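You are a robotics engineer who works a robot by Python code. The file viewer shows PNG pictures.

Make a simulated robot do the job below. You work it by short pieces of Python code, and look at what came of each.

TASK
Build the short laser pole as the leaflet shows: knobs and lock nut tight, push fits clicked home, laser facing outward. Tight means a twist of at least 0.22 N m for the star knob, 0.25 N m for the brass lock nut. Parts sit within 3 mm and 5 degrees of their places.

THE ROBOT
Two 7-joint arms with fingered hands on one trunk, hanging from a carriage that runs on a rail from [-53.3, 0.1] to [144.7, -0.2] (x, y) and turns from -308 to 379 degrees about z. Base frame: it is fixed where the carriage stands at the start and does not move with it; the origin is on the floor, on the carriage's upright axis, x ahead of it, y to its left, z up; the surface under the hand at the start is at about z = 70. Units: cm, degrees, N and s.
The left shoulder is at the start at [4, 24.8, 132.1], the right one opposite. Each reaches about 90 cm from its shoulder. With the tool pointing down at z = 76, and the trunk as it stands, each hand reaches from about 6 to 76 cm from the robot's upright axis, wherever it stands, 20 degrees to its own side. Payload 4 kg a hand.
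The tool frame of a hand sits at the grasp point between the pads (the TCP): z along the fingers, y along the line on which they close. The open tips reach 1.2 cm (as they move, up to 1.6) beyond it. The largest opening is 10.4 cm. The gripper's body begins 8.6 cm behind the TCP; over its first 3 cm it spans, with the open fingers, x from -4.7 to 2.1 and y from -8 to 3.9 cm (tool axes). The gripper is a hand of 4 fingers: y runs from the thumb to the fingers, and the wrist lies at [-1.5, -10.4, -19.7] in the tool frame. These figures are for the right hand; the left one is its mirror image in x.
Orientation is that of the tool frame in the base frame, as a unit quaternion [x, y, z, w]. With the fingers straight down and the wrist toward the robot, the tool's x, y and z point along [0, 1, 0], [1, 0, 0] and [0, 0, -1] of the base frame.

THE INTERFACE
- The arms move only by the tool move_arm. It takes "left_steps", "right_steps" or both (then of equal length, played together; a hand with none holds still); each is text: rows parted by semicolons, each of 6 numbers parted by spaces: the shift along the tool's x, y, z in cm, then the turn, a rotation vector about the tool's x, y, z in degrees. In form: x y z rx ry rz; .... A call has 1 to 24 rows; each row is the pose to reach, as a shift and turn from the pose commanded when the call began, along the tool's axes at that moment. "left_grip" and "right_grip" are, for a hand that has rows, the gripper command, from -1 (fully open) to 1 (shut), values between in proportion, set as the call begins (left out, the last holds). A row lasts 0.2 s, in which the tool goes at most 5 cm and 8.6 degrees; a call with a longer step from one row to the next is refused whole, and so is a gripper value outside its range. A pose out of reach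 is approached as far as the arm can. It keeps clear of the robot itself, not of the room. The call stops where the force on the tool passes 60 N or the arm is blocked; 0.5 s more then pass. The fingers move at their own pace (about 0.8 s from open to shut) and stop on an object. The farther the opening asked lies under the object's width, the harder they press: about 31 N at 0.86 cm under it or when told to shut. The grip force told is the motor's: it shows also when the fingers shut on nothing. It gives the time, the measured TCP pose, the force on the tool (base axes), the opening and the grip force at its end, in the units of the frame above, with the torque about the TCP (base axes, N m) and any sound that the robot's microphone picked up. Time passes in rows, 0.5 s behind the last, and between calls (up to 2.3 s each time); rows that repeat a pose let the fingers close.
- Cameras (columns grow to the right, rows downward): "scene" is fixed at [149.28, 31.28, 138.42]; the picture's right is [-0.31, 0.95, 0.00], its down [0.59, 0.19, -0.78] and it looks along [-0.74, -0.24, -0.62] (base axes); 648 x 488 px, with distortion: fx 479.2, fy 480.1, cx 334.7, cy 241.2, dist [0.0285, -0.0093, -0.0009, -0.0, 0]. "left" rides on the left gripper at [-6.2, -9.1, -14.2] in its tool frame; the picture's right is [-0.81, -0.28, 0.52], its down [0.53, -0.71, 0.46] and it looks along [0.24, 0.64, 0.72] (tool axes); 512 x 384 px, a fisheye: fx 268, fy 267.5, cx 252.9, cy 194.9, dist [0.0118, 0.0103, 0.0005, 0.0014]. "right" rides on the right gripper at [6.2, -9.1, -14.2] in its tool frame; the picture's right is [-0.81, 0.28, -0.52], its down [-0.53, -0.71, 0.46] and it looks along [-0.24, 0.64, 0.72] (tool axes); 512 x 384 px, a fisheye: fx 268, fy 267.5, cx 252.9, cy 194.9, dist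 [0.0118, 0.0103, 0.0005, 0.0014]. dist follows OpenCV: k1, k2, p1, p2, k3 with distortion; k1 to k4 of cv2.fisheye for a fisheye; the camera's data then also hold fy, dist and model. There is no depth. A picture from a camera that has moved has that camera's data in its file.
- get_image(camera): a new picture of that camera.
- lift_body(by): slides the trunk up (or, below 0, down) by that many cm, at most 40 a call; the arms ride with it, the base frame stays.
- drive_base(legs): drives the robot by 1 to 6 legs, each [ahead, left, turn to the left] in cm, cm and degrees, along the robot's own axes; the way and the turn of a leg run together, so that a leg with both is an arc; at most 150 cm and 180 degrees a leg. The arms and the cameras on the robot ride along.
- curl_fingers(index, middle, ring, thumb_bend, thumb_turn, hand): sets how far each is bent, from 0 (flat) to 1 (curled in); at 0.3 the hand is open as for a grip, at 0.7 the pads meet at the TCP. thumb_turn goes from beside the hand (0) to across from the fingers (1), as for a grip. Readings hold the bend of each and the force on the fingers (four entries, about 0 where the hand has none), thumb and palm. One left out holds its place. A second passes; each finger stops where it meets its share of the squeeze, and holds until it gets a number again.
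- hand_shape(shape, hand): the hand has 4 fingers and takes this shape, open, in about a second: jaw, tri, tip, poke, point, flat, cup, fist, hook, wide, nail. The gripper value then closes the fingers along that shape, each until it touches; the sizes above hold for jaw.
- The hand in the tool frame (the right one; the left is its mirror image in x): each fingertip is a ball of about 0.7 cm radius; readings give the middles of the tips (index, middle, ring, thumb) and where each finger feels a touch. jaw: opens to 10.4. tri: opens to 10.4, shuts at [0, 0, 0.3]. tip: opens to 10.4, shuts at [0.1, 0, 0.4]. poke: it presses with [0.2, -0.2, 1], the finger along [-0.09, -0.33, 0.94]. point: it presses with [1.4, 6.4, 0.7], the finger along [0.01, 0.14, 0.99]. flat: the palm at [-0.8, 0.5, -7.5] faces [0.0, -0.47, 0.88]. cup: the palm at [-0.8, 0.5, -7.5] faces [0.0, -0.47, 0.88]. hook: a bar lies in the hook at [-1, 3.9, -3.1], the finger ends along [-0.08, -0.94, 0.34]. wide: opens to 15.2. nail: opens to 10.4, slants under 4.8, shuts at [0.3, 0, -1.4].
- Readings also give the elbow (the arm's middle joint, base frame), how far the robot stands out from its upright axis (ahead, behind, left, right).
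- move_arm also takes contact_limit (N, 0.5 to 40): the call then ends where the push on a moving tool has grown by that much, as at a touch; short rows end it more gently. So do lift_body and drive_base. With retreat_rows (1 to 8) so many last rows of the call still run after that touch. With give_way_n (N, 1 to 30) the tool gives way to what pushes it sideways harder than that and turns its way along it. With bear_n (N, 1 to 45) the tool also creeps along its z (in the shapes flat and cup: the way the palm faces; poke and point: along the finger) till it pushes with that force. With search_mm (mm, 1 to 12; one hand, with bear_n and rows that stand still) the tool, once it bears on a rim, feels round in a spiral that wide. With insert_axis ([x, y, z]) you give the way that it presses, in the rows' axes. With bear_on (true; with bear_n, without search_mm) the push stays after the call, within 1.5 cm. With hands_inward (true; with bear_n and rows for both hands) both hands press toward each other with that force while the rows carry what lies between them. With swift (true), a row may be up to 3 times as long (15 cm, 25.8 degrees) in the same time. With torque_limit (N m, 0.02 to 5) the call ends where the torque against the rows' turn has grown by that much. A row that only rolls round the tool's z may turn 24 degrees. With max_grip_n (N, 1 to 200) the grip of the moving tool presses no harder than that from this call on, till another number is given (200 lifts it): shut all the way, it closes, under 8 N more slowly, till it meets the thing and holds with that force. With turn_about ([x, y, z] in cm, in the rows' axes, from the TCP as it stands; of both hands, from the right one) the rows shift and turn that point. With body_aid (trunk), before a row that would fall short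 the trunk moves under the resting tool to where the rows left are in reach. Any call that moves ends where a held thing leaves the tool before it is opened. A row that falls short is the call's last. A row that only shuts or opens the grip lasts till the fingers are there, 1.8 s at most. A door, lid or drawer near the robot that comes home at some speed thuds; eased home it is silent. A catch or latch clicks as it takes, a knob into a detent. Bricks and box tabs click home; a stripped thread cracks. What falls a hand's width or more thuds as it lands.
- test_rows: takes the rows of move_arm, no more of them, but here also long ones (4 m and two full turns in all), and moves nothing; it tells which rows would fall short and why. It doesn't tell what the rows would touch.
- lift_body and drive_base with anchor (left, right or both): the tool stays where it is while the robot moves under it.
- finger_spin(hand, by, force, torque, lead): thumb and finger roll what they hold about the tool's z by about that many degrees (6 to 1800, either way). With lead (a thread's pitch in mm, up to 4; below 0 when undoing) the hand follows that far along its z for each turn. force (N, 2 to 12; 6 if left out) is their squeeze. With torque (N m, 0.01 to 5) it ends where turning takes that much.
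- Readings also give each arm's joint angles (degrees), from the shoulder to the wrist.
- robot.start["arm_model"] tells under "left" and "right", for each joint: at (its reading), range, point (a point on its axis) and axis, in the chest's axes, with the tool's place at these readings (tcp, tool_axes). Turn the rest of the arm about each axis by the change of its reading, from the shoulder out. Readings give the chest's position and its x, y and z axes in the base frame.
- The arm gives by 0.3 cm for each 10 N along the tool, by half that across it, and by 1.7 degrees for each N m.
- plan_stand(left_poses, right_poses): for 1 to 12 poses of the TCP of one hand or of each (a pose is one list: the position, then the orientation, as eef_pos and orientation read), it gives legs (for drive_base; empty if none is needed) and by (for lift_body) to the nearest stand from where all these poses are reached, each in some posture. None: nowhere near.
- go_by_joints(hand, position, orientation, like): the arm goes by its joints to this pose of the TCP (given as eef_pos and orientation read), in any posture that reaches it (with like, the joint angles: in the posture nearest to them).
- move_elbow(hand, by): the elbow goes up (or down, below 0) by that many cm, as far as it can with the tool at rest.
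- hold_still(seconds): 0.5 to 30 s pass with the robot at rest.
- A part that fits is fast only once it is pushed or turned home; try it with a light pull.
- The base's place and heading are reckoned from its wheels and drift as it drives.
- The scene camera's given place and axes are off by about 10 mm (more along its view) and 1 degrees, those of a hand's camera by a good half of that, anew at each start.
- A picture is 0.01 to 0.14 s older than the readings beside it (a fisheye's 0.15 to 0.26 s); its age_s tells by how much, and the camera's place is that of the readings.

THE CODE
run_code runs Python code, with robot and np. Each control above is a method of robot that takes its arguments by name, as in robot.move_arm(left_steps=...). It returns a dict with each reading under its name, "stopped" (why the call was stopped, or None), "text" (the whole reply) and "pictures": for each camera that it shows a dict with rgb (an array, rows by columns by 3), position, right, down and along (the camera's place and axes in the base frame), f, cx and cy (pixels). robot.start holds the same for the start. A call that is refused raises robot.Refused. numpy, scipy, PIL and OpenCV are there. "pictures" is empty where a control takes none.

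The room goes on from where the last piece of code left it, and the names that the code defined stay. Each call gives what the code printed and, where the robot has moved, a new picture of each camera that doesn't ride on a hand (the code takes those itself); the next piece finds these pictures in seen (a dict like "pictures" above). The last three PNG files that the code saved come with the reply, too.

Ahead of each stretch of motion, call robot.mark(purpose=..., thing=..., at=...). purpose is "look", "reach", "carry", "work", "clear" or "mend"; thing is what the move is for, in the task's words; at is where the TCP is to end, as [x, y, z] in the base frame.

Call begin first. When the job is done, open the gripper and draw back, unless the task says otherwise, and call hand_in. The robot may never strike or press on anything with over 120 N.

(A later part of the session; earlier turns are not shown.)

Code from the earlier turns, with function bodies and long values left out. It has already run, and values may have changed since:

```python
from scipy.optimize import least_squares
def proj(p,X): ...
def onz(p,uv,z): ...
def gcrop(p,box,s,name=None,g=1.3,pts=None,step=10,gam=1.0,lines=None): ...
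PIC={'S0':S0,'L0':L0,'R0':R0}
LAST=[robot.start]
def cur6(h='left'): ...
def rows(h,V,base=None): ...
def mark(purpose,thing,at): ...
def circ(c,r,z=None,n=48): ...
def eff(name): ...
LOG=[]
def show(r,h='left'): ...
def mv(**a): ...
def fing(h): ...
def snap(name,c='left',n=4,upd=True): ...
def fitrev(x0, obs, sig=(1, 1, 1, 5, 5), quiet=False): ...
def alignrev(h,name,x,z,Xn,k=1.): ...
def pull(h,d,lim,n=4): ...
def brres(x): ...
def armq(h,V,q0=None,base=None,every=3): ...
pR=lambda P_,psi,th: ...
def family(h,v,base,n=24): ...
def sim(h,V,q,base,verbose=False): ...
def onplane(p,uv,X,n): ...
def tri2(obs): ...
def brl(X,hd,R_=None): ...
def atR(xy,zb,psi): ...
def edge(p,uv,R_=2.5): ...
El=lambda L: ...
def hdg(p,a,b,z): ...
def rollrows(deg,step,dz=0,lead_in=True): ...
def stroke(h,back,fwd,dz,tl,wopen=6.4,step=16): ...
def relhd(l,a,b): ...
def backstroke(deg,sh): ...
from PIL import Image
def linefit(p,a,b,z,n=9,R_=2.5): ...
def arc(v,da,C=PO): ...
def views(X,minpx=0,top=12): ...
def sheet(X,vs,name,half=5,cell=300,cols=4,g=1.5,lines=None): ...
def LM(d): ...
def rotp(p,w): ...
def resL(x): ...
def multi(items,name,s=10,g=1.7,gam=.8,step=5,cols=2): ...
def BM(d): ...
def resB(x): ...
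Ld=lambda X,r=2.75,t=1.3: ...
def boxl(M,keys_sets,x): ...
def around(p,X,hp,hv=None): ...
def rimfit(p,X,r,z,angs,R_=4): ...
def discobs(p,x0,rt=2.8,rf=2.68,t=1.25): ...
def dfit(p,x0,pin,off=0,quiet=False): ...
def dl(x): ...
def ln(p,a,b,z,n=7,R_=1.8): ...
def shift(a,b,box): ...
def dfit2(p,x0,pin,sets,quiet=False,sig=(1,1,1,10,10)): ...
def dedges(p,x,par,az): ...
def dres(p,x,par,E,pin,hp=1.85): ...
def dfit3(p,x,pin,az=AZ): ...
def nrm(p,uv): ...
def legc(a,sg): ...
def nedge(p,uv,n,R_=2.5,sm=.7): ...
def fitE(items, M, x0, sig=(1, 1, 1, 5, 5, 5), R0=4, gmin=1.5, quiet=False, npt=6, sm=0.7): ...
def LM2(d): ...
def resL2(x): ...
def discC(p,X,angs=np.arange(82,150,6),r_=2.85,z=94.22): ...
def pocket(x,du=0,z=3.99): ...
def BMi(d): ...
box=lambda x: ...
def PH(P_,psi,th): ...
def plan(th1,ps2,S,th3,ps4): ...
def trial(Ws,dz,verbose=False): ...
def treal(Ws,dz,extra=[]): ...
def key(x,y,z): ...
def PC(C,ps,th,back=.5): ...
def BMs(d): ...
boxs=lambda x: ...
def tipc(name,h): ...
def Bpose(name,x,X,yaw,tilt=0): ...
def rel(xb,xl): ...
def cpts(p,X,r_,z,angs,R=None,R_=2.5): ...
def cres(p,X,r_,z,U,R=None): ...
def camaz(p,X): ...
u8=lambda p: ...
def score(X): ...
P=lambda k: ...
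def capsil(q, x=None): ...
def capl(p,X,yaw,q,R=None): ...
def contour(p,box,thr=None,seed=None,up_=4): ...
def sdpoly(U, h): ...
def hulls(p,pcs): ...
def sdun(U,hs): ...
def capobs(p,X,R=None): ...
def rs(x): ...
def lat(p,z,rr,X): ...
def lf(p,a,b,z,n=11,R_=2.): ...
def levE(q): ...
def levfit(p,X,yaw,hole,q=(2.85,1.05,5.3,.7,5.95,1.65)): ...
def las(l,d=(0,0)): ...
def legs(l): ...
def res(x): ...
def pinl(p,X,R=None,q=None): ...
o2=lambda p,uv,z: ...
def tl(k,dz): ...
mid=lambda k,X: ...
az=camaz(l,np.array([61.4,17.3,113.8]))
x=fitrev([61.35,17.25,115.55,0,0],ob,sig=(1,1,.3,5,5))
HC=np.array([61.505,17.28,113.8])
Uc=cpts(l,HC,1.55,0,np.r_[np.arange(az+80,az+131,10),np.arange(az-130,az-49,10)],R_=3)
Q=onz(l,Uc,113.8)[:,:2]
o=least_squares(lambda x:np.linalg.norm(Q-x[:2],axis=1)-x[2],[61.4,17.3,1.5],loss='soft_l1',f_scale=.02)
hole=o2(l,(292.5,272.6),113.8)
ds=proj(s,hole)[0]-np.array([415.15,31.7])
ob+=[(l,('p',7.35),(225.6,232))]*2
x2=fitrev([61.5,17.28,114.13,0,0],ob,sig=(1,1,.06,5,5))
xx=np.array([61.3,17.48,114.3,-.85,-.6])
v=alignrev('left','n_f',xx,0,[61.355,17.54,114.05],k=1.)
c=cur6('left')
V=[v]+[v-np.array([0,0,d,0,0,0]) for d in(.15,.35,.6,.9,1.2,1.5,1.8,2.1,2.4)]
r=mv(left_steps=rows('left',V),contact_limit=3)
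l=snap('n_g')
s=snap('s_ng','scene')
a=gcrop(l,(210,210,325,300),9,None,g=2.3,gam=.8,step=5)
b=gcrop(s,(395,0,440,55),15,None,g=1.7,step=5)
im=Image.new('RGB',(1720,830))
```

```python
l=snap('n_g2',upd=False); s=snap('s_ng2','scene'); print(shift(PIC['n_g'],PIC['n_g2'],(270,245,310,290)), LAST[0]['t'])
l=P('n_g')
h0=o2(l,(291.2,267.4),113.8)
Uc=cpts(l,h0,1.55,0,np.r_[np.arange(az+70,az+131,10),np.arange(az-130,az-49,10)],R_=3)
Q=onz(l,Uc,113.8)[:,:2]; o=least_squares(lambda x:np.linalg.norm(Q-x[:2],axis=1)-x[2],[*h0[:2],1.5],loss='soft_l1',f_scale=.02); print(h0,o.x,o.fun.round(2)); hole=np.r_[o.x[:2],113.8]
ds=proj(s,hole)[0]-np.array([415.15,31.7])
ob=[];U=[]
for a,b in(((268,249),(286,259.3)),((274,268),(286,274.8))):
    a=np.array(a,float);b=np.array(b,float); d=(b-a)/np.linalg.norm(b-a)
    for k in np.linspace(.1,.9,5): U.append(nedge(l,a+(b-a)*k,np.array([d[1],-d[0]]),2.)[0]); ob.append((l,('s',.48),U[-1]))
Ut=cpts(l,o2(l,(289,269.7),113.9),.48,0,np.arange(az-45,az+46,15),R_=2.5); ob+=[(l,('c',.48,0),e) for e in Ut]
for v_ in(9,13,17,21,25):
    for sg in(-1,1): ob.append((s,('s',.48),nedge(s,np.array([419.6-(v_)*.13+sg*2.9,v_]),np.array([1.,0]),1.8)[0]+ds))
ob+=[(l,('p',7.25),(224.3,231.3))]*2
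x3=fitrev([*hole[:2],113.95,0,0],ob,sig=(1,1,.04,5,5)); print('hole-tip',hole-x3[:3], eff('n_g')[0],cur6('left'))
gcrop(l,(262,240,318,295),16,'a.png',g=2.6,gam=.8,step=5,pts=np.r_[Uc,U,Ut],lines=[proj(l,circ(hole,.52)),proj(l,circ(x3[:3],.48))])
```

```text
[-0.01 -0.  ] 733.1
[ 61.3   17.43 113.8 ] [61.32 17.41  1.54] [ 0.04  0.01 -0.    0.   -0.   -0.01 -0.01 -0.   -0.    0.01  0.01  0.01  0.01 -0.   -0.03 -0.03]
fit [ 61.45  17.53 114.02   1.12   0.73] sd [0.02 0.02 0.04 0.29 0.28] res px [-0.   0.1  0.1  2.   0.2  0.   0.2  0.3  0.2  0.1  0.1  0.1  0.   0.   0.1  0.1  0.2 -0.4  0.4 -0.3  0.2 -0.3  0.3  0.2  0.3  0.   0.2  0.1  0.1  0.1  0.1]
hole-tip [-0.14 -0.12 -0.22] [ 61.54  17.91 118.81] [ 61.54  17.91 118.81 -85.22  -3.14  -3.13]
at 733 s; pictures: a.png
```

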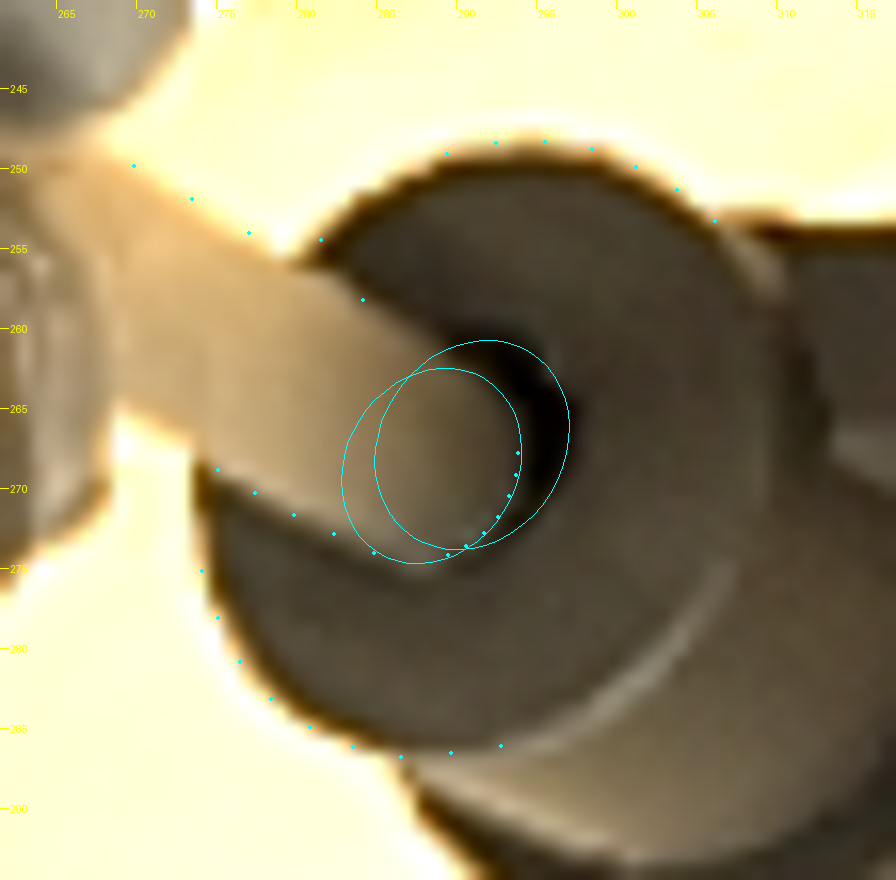

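```python
c=cur6('left'); v=c+np.array([-.16,-.11,.06,0,0,0])
mark('carry','pin',v-np.array([0,0,2.2,0,0,0]))
V=[v]+[v-np.array([0,0,d,0,0,0]) for d in(.08,.25,.5,.8,1.1,1.4,1.7,2.0,2.3)]
r=mv(left_steps=rows('left',V),contact_limit=3); show(r,'left'); fing('left')
l=snap('n_h'); s=snap('s_nh','scene')
a=gcrop(l,(210,210,325,300),9,None,g=2.3,gam=.8,step=5); b=gcrop(s,(395,0,440,55),15,None,g=1.7,step=5)
im=Image.new('RGB',(1720,830)); im.paste(a,(0,0)); im.paste(b,(1040,0)); im.save('a.png')
```

```text
t 734.4 stop: stopped in row 4 (left hand): the force on the tool changed by as much as was asked; the commanded pose now lies on the row's line, as far along as the tool got | est [ 61.41  17.72 119.01 -85.28  -3.08  -3.11] meas [ 61.41  17.72 119.01 -85.28  -3.08  -3.11] F [-0.3, -0.4, 0.6] T [0.0, 0.0, 0.04] w 0.0 gf 10.5
    {'stopped in row 4 (left hand)': "the force on the tool changed by as much as was asked; the commanded pose now lies on the row's line, as far along as the tool got"}
   tips [[-0.91, 0.8, 0.47], [0.9, 0.58, 0.36], [2.42, -0.46, -6.65], [0.02, -0.54, 0.3]] ff [10.0, 6.0, 0.0, 0.0, 8.2, 0.0] touch [[-0.46, 0.74, 0.07], [0.51, 0.56, 0.24], None, [0.01, -0.08, 0.0]]
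at 734 s; pictures: scene, a.png
```

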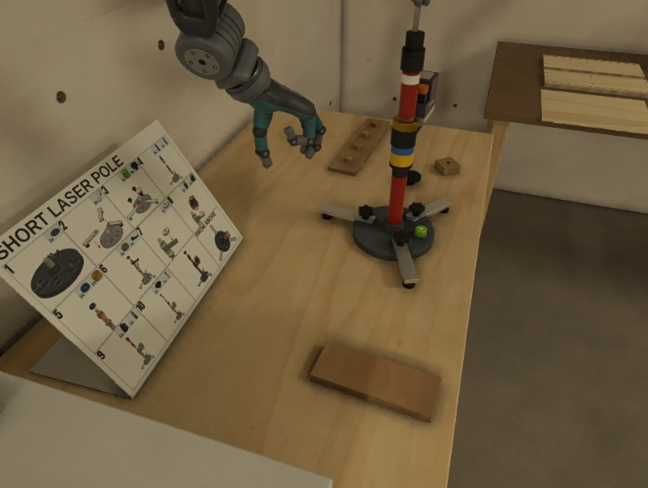

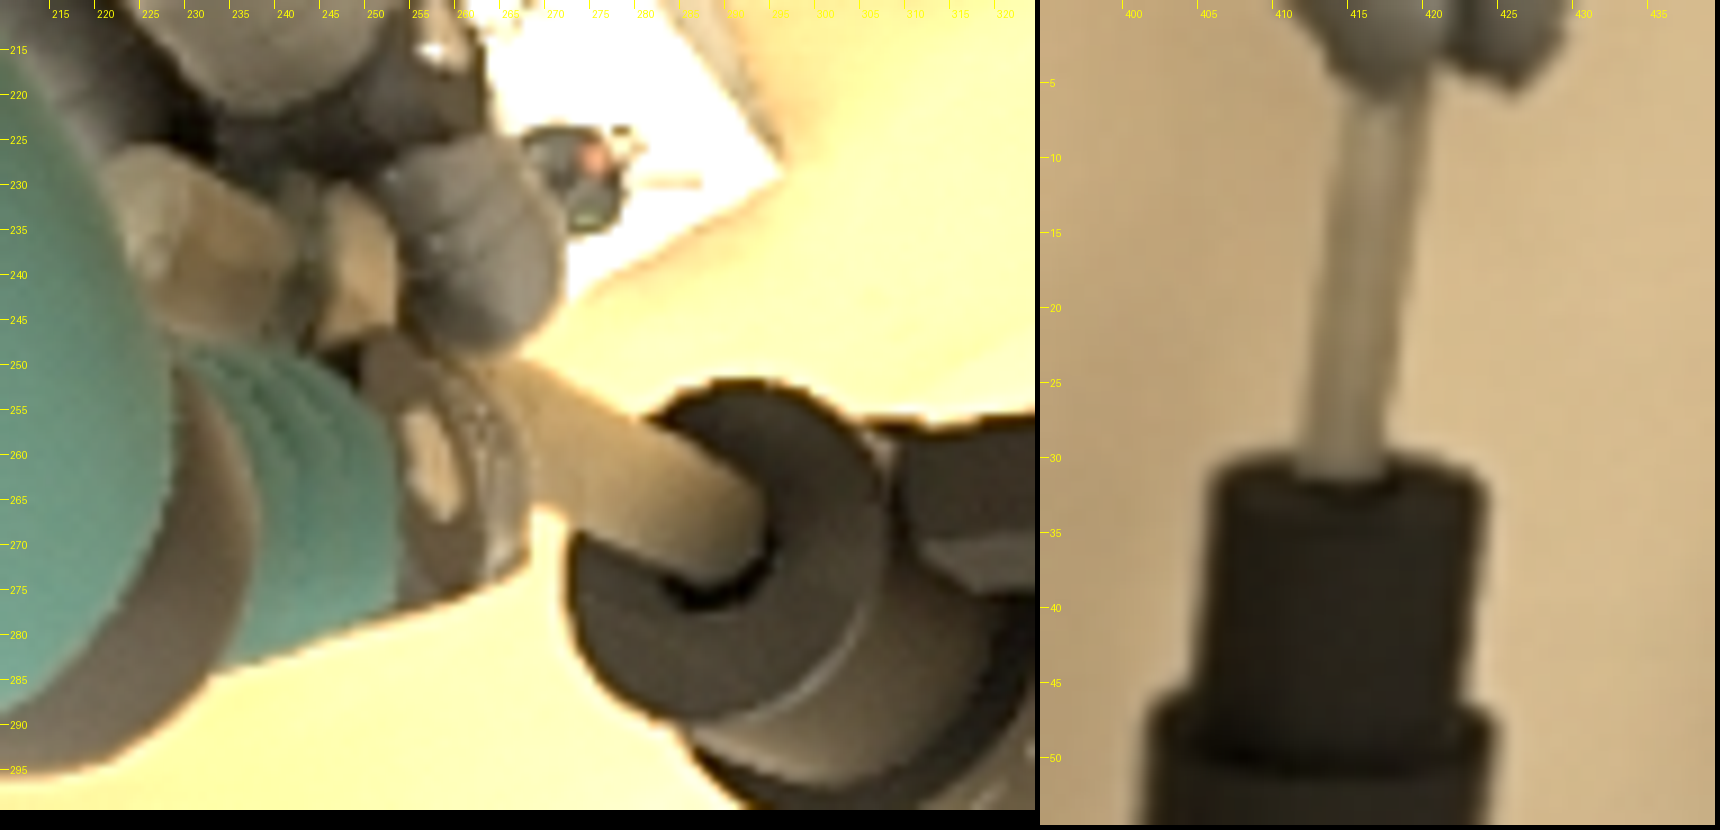

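```python
def pinfit(l,s,hc,tc,topuv,name='a.png',sv=(9,13,17,21,25),u0=419.):
    h0=o2(l,hc,113.8); az=camaz(l,h0)
    Uc=cpts(l,h0,1.55,0,np.r_[np.arange(az+80,az+131,10),np.arange(az-130,az-49,10)],R_=3)
    Q=onz(l,Uc,113.8)[:,:2]; o=least_squares(lambda x:np.linalg.norm(Q-x[:2],axis=1)-x[2],[*h0[:2],1.5],loss='soft_l1',f_scale=.02); hole=np.r_[o.x[:2],113.8]; print('hole',o.x)
    ds=proj(s,hole)[0]-np.array([415.15,31.7]); ob=[];U=[]; tc=np.array(tc,float); d=tc-np.array(topuv); d/=np.linalg.norm(d); n=np.array([d[1],-d[0]])
    for sg,ks_ in((1,(3,6,13,16,19)),(-1,(3,6,9,11,17))):
        for k in ks_: U.append(nedge(l,tc-d*k+sg*n*(6.3+.04*k),n,2.)[0]); ob.append((l,('s',.48),U[-1]))
    Ut=cpts(l,o2(l,tc,113.9),.48,0,np.arange(az-45,az+46,15),R_=2.5); ob+=[(l,('c',.48,0),e) for e in Ut]
    for v_ in sv:
        for sg in(-1,1): ob.append((s,('s',.48),nedge(s,np.array([u0-(v_)*.13+sg*2.9,v_]),np.array([1.,0]),1.8)[0]+ds))
    ob+=[(l,('p',7.25),topuv)]*2
    x=fitrev([*hole[:2],113.97,0,0],ob,sig=(1,1,.04,5,5)); print('hole-tip',hole-x[:3])
    gcrop(l,(262,240,318,295),14,name,g=2.6,gam=.8,step=5,pts=np.r_[Uc,U,Ut],lines=[proj(l,circ(hole,.52)),proj(l,circ(x[:3],.48))]); return x,hole
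x4,hole=pinfit(l,s,(289.7,270.5),(288.7,267.5),(223.7,232.5),u0=418.6); print(eff('n_h')[0],cur6('left'))
```

```text
hole [61.47 17.39  1.56]
fit [ 61.36  17.29 114.04   0.94   1.73] sd [0.02 0.02 0.04 0.3  0.28] res px [ 0.2  0.5  0.9 -0.  -0.1 -0.1  0.1  0.3  0.3  0.   0.1  0.  -0.1 -0.1  0.2  0.3  0.3 -0.5  0.6 -0.1  0.3 -0.2  0.4  0.2  0.   0.1  0.1  0.1  0.1  0.1  0.1]
hole-tip [ 0.11  0.1  -0.24]
[ 61.45  17.71 118.92] [ 61.45  17.71 118.92 -85.28  -3.06  -3.12]
at 734 s; pictures: a.png
```

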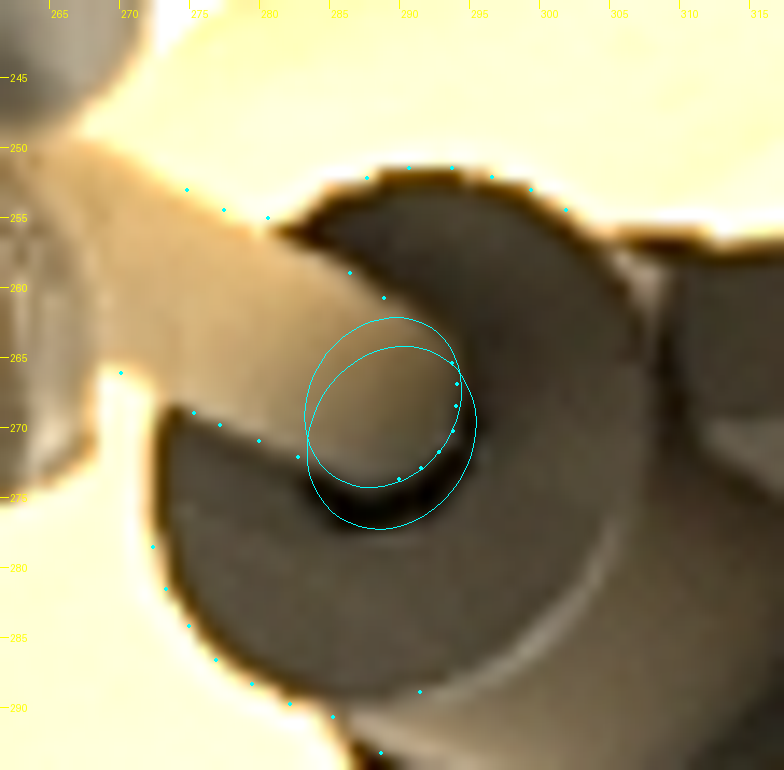

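```python
c=cur6('left'); v=c+np.array([.10,.09,0,0,0,0])
mark('carry','pin',v-np.array([0,0,2.2,0,0,0]))
V=[v,v-np.array([0,0,.04,0,0,0])]+[v-np.array([0,0,d,0,0,0]) for d in(.12,.25,.5,.8,1.1,1.4,1.7,2.0,2.3)]
r=mv(left_steps=rows('left',V),contact_limit=3.5); show(r,'left'); fing('left')
l=snap('n_i'); s=snap('s_ni','scene')
a=gcrop(l,(210,210,325,300),9,None,g=2.3,gam=.8,step=5); b=gcrop(s,(395,0,440,55),15,None,g=1.7,step=5)
im=Image.new('RGB',(1720,830)); im.paste(a,(0,0)); im.paste(b,(1040,0)); im.save('a.png')
```

```text
t 737.0 stop: None | est [ 61.55  17.8  116.65 -85.28  -3.07  -3.11] meas [ 61.55  17.79 116.69 -85.28  -3.08  -3.11] F [-0.4, -0.2, 0.6] T [0.01, -0.03, 0.01] w 0.0 gf 9.4
   tips [[-0.91, 0.8, 0.47], [0.93, 0.47, 0.3], [2.42, -0.46, -6.65], [-0.14, -0.66, 0.24]] ff [12.5, 9.4, 0.0, 0.0, 8.2, 0.0] touch [[-0.44, 0.75, 0.22], [0.54, 0.68, 0.19], None, [-0.06, -0.1, -0.01]]
at 737 s; pictures: scene, a.png
```

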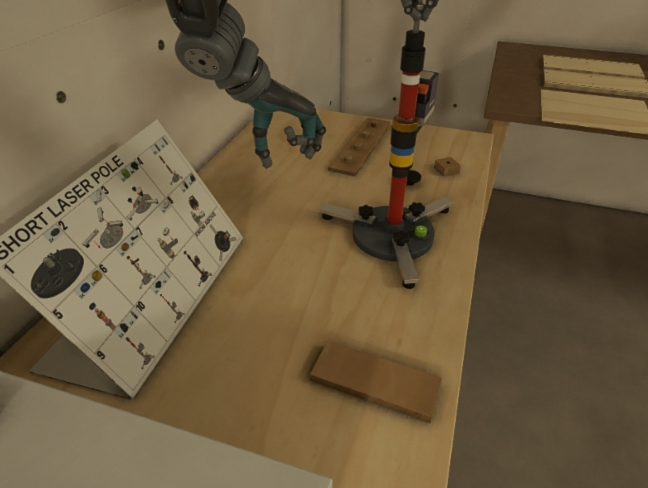

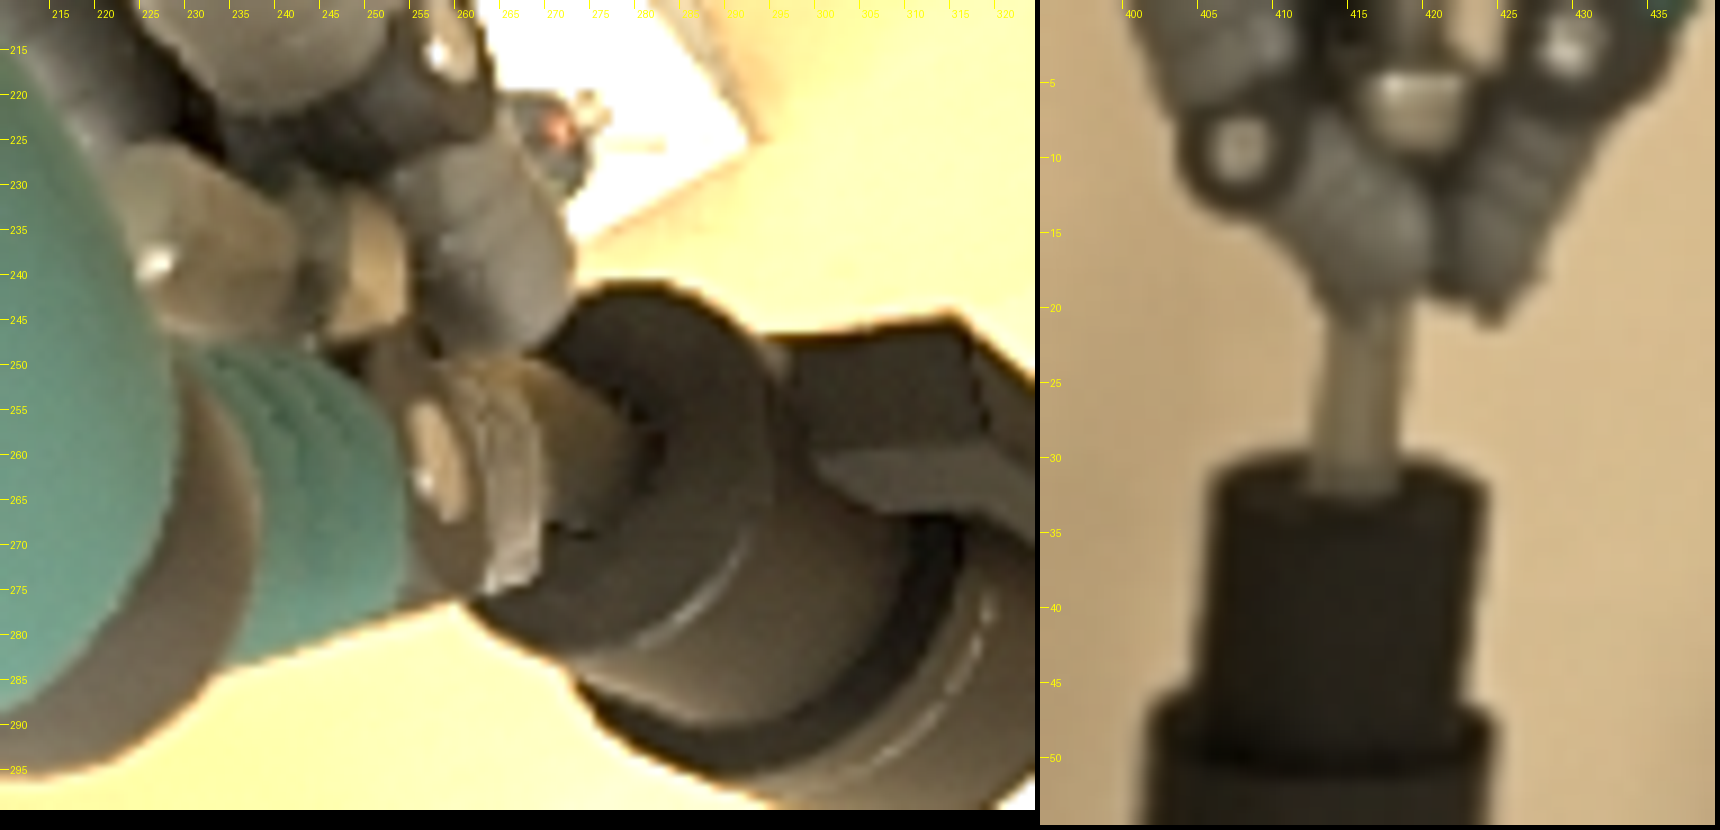

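```python
c=cur6('left'); mark('work','pin',c-np.array([0,0,.4,0,0,0]))
V=[c-np.array([0,0,d,0,0,0]) for d in(.2,.4,.6,.8)]
r=mv(left_steps=rows('left',V),contact_limit=10); show(r,'left'); fing('left')
l=snap('n_j'); s=snap('s_nj','scene')
a=gcrop(l,(210,210,325,300),9,None,g=2.3,gam=.8,step=5); b=gcrop(s,(395,0,440,55),15,None,g=1.7,step=5)
im=Image.new('RGB',(1720,830)); im.paste(a,(0,0)); im.paste(b,(1040,0)); im.save('a.png')
```

```text
t 738.1 stop: None | est [ 61.5   17.8  115.86 -85.27  -3.09  -3.1 ] meas [ 61.52  17.87 116.12 -85.28  -3.2   -3.12] F [-0.3, 1.3, 9.8] T [-0.03, 0.03, -0.01] w 0.0 gf 12.1
   tips [[-0.91, 0.8, 0.47], [0.93, 0.47, 0.3], [2.42, -0.46, -6.65], [0.02, -0.47, 0.25]] ff [12.4, 8.8, 0.1, 0.0, 10.3, 0.1] touch [[-0.55, 0.74, 0.28], [0.57, 0.57, 0.27], None, [-0.05, -0.02, 0.2]]
at 738 s; pictures: scene, a.png
```

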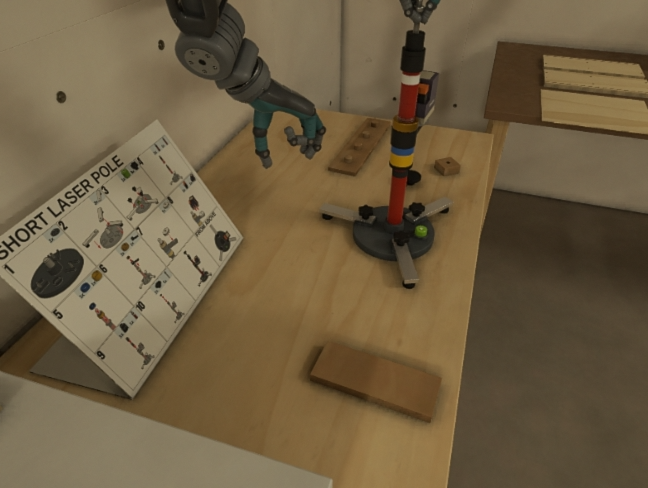

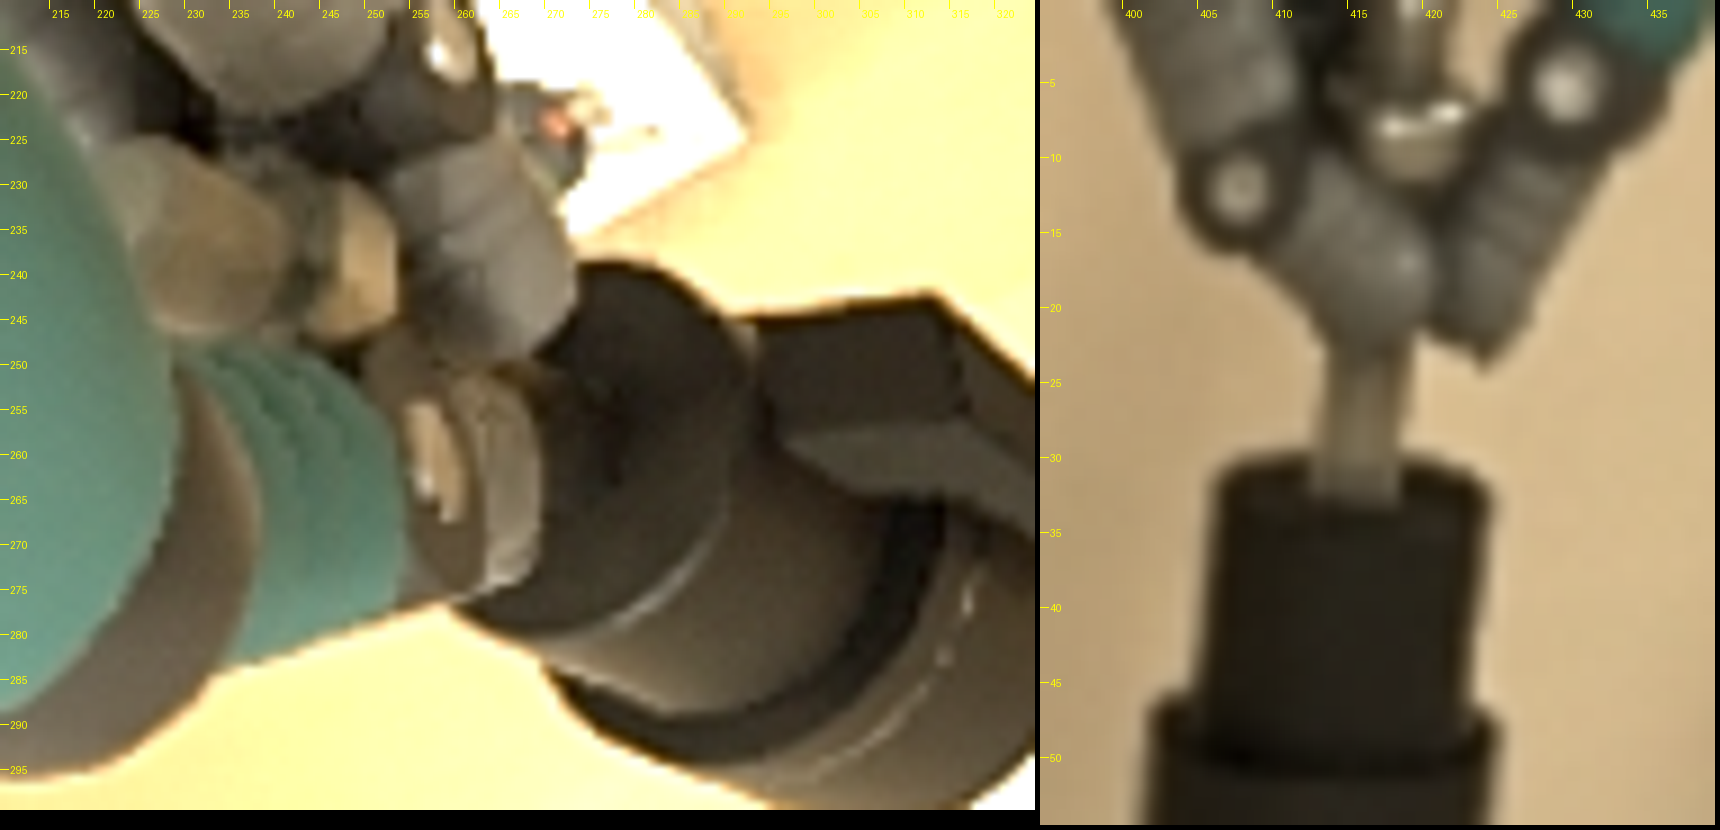

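```python
c=cur6('left')
V=[c-np.array([0,0,d,0,0,0]) for d in(.15,.3,.45,.6)]
r=mv(left_steps=rows('left',V),contact_limit=9); show(r,'left'); fing('left')
l=snap('n_k'); s=snap('s_nk','scene')
a=gcrop(l,(210,210,325,300),9,None,g=2.3,gam=.8,step=5); b=gcrop(s,(395,0,440,55),15,None,g=1.7,step=5)
im=Image.new('RGB',(1720,830)); im.paste(a,(0,0)); im.paste(b,(1040,0)); im.save('a.png')
```

```text
filter reset 33 [0.04 0.13 0.48] [-0.08 -0.22 -0.11]
t 739.1 stop: None | est [ 61.55  17.94 115.82 -85.39  -3.19  -3.34] meas [ 61.55  17.94 115.82 -85.39  -3.19  -3.34] F [-0.6, 0.1, 11.7] T [-0.04, -0.01, 0.02] w 0.0 gf 12.1
   tips [[-0.93, 0.6, 0.39], [0.93, 0.34, 0.21], [2.42, -0.46, -6.65], [0.04, -0.41, 0.34]] ff [15.3, 12.8, 0.1, 0.1, 9.8, 0.1] touch [[-0.43, 0.59, 0.44], [0.51, 0.55, 0.15], None, [0.08, 0.1, 0.27]]
at 739 s; pictures: scene, a.png
```

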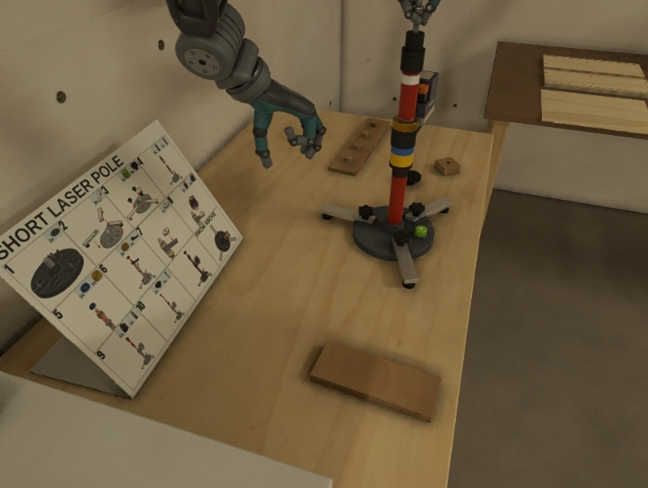

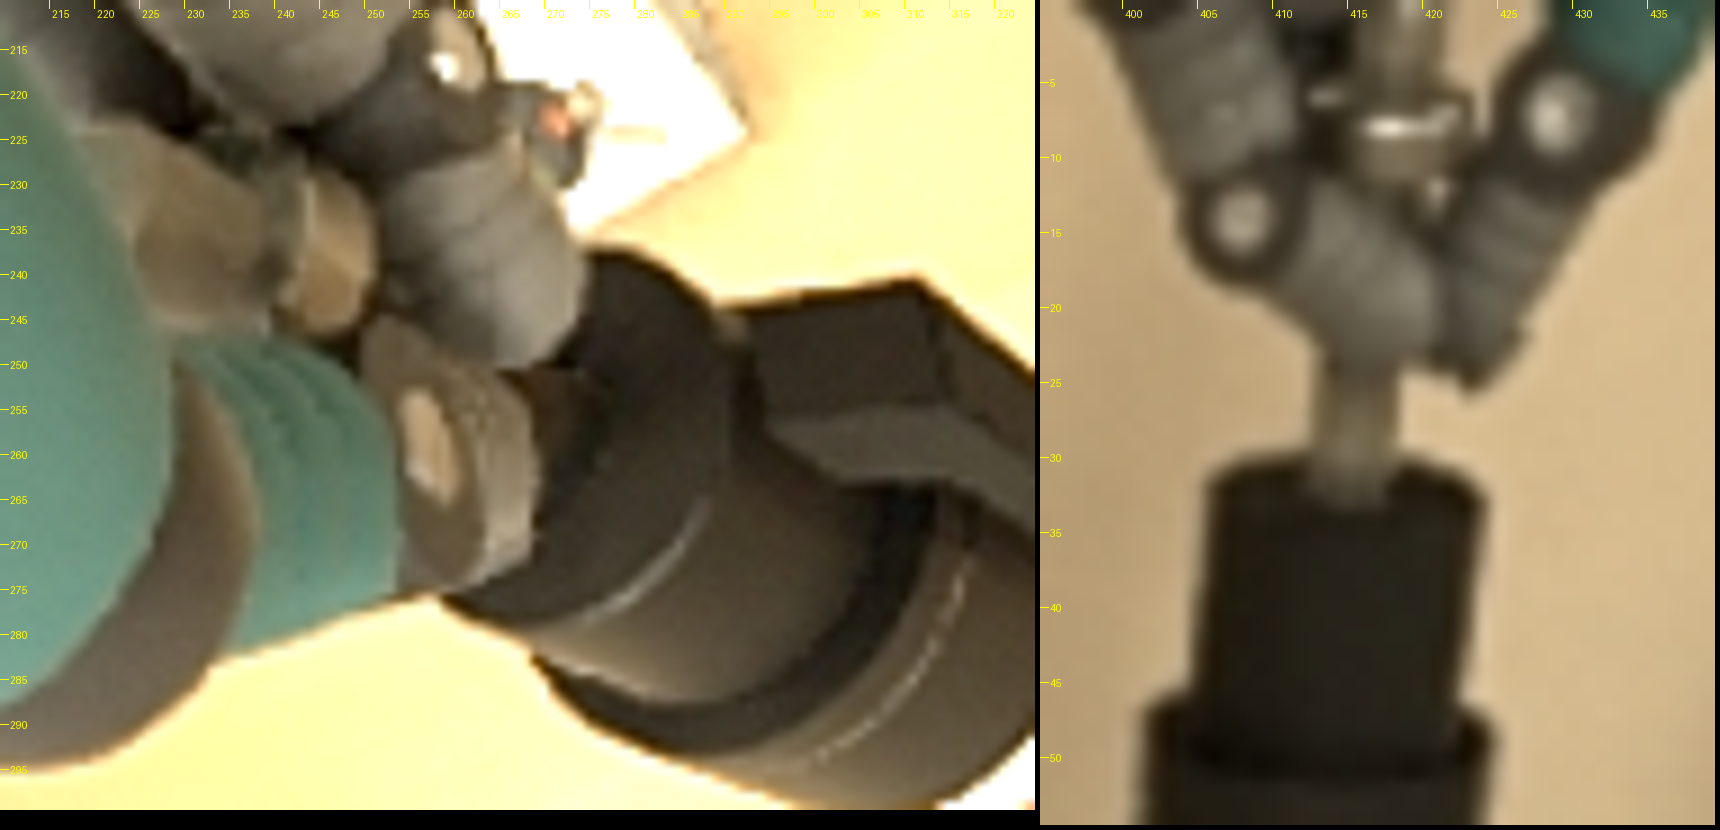

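```python
for i,r_ in enumerate(LOG):
    if 'heard' in r_:
        pr=LOG[i-1]
        print(r_['t'],r_['heard'],'| L',r_['left_ft_force'],np.round(r_['left_eef_pos'],1),'R',r_['right_ft_force'],'| before',pr['t'],pr['left_ft_force'][2],pr['right_ft_force'][2])
print(LAST[0]['text'][:1500])
hole=np.array([61.45,17.3,113.8]); ds=proj(s,hole)[0]-np.array([415.15,31.7])
for z in(117,117.3,117.5,117.8,118,118.5,119): print(z,(proj(s,np.array([[61.45,17.3,z],[61.45+.84,17.43,z]]))-ds).round(1).tolist())
```

```text
100.9 snap | L [-0.5, 0.6, 0.7] [62.  23.1 73.6] R [0.0, -0.2, -1.0] | before 98.9 0.4 -0.1
400.2 snap | L [-0.2, -0.2, 4.8] [61.3 17.1 85.6] R [0.3, 0.0, -0.8] | before 397.4 -0.1 -0.5
413.7 snap | L [1.9, -0.1, 8.8] [61.4 17.1 96.4] R [-0.6, 0.4, 0.4] | before 410.9 -2.2 0.1
590.9 snap | L [1.0, 0.8, 8.1] [53.3 17.6 94.9] R [-0.2, -0.1, 0.0] | before 589.9 2.1 1.0
606.3 snap | L [-1.3, 1.0, 10.0] [ 52.8  17.7 101.4] R [0.1, 1.1, -0.1] | before 605.1 1.2 -0.2
610.6 thud | L [0.9, -0.8, 1.1] [30.5 12.4 92.6] R [-0.4, 0.2, 0.3] | before 608.5 -0.1 0.5
610.6 thud | L [0.9, -0.8, 1.1] [30.5 12.4 92.6] R [-0.4, 0.2, 0.3] | before 610.6 1.1 0.3
673.0 snap | L [-0.7, -0.9, 1.3] [30.7 12.6 92.7] R [0.8, -1.6, 3.6] | before 670.9 -0.4 -0.1
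692.5 snap | L [-2.1, 0.1, 9.1] [ 61.5  16.9 105.9] R [-0.7, -0.2, 0.3] | before 691.4 2.7 -0.4
712.7 snap | L [-0.4, 1.1, 13.2] [ 61.5  17.  112.2] R [-0.6, 0.1, 0.6] | before 711.6 11.3 1.1
t: 739.1
left_eef_pos: [61.41, 17.74, 115.82]
left_orientation: [0.998, 0.04, 0.028, 0.029]
left_ft_force: [-0.6, 0.1, 11.7]
left_torque: [-0.04, -0.01, 0.02]
left_grip_width: 0.0
left_grasp_force: 12.1
left_shape: tri
left_bend: [0.7, 0.71, 1.0, 0.7, 1.0]
left_finger forces: [15.3, 12.8, 0.1, 0.1, 9.8, 0.1]
left_fingertips: [[-0.93, 0.6, 0.39], [0.93, 0.34, 0.21], [2.42, -0.46, -6.65], [0.04, -0.41, 0.34]]
left_touch: [[-0.43, 0.59, 0.44], [0.51, 0.55, 0.15], -, [0.08, 0.1, 0.27]]
left_joint angles: [53.3, 2.4, -86.2, 101.5, 93.2, -86.9, -77.7]
left_elbow: [25.97, 30.71, 131.52]
right_eef_pos: [83.77, 1.73, 99.03]
right_orientation: [-0.421, 0.907, 0.0, 0.0]
right_ft_force: [0.6, -0.3, -0.3]
right_torque: [-0.02, 0.0, 0.02]
right_grip_width: 5.59
right_grasp_force: 0.1
right_shape: tri
right_bend: [0.49, 0.48, 0.95, 0.49, 1.0]
right_finger forces: [0.1, 0.0, 0.0, 0.0, 0.1, 0.1]
right_fingertips: [[0.91, 3.52, 0.41], [-0.79, 3.53, 0.33], [-2.58, -0.77, -5.51], [-0.04, -3.61, 0.31]]
right_joint angles: [-26.4, 96.1, -75.8, 122.1, -100.4, -33.7, 129.0]
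right_elbow: [105.63, 2.87, 150.87]
left joints allow a turn about the tool's z of: [120.0, -120.0]
trunk travel left (down, up): [-63.0, 13.3]
robot x, y, heading: [47.99, 0.0, 88.1]
stands out: [37.9, 10.6, 31.0, 64.1]
chest position: [48.07, -0.03, 150.81]
chest axes: [[0.029, 0.9996, 0.0003], [-0.9996, 0.029, -0.0001], [-0.0001, -0.0003, 1.0]]
stops so far: 2
117 [[417.4, 11.1], [417.3, 12.5]]
117.3 [[417.7, 9.2], [417.5, 10.5]]
117.5 [[417.8, 7.8], [417.7, 9.2]]
117.8 [[418.0, 5.8], [417.9, 7.1]]
118 [[418.2, 4.5], [418.1, 5.8]]
118.5 [[418.6, 1.1], [418.4, 2.4]]
119 [[418.9, -2.3], [418.8, -1.0]]
at 739 s; pictures: none, as the robot has not moved
```

```python
c=cur6('left'); mark('work','pin',c+np.array([0,0,.3,0,0,0]))
r=pull('left',0.85,16,n=4); fing('left')
l=snap('n_l'); s=snap('s_nl','scene')
multi([('s_nk',(395,0,440,55)),('s_nl',(395,0,440,55))],'a.png',s=15,g=1.7)
```

```text
filter reset 70 [-0.06 -0.14 -0.82] [ 0.3   0.23 -0.07]
t 740.3 stop: None | est [ 61.47  17.8  115.93 -85.4   -2.86  -3.1 ] meas [ 61.47  17.8  115.93 -85.4   -2.86  -3.1 ] F [0.9, 2.6, -1.2] T [0.06, -0.02, -0.03] w 0.0 gf 11.9
   tips [[-0.93, 0.6, 0.39], [0.89, 0.47, 0.29], [2.42, -0.46, -6.65], [0.04, -0.41, 0.34]] ff [15.3, 13.5, 0.1, 0.0, 8.6, 0.1] touch [[-0.54, 0.72, 0.3], [0.54, 0.56, 0.29], None, [0.02, 0.12, 0.17]]
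at 740 s; pictures: scene, a.png
```

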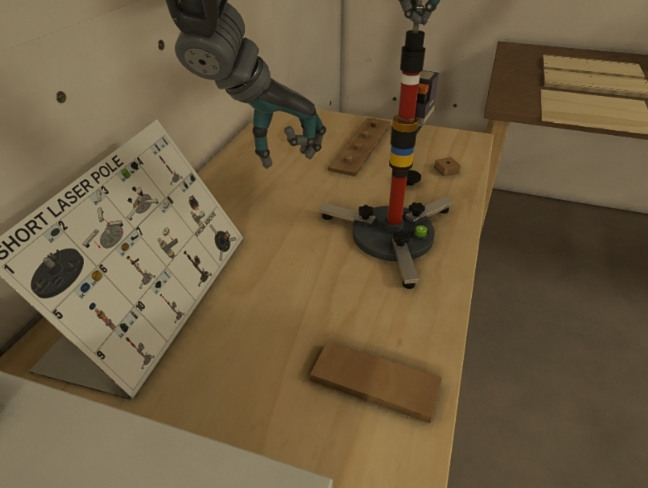

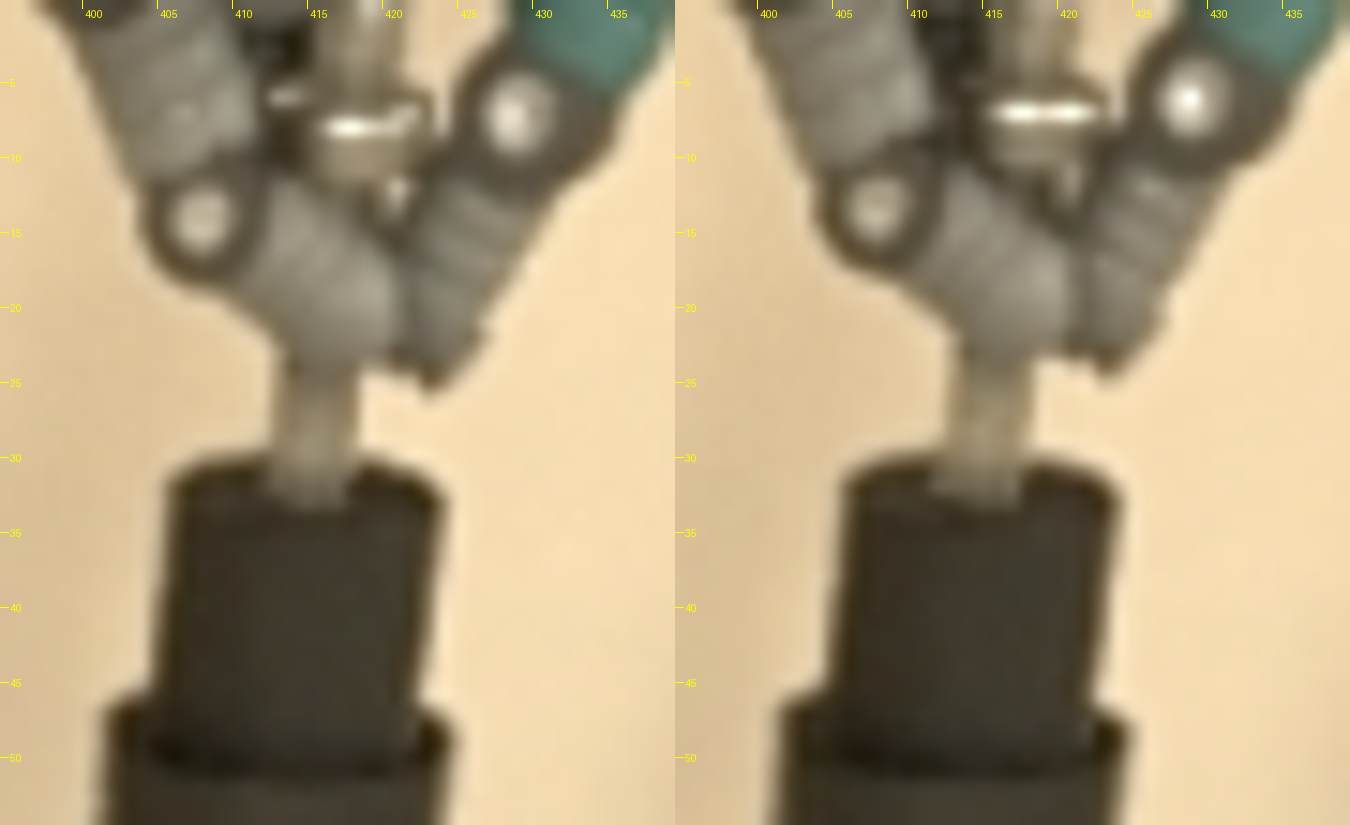

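```python
c=cur6('left'); mark('clear','pin',[c[0],c[1],122])
r=robot.curl_fingers(index=0.62,thumb_bend=0.62,hand='left'); show(r,'left'); fing('left')
s=snap('s_nm','scene')
multi([('s_nl',(395,0,440,55)),('s_nm',(395,0,440,55))],'a.png',s=15,g=1.7)
vs=views([38.26,16.46,71.5],top=12)
for v in vs: print(v)
sheet([38.26,16.46,71.2],vs,'b.png',half=4.5,cell=400,cols=4,g=2.4)
```

```text
t 741.5 stop: None | est [ 61.38  17.81 116.01 -85.32  -2.86  -3.13] meas [ 61.49  17.76 115.96 -85.39  -2.97  -3.1 ] F [0.41, 0.4, -0.49] T [0.0, 0.01, 0.02] w 1.84 gf 0.5
   tips [[-1.05, 1.65, 0.39], [0.95, 0.42, 0.19], [2.42, -0.46, -6.65], [-0.02, -1.6, 0.39]] ff [0.1, 0.8, 0.1, 0.1, 0.1, 0.0] touch [None, [0.36, 0.55, 0.07], None, None]
(np.float64(19.5), 'L59', array([382., 368.]), array([39., 15., 85.]))
(np.float64(15.2), 'L58', array([385., 365.]), array([39., 14., 89.]))
(np.float64(13.4), 'L82', array([420., 254.]), array([32., 29., 85.]))
(np.float64(13.4), 'L83', array([415., 253.]), array([32., 29., 86.]))
(np.float64(11.8), 'L81', array([390., 276.]), array([31., 29., 89.]))
(np.float64(10.2), 'L44', array([382.,  87.]), array([53., 30., 89.]))
(np.float64(10.2), 'L46', array([381.,  90.]), array([52., 30., 89.]))
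(np.float64(10.2), 'l_c0', array([380.,  91.]), array([52., 30., 89.]))
(np.float64(10.2), 'L49', array([376.,  84.]), array([53., 30., 88.]))
(np.float64(9.5), 'L50', array([324.,  82.]), array([56., 31., 88.]))
(np.float64(9.3), 'n_b', array([194., 207.]), array([21., 31., 89.]))
(np.float64(9.3), 'n_c', array([194., 207.]), array([21., 31., 89.]))
at 741 s; pictures: scene, a.png, b.png
```

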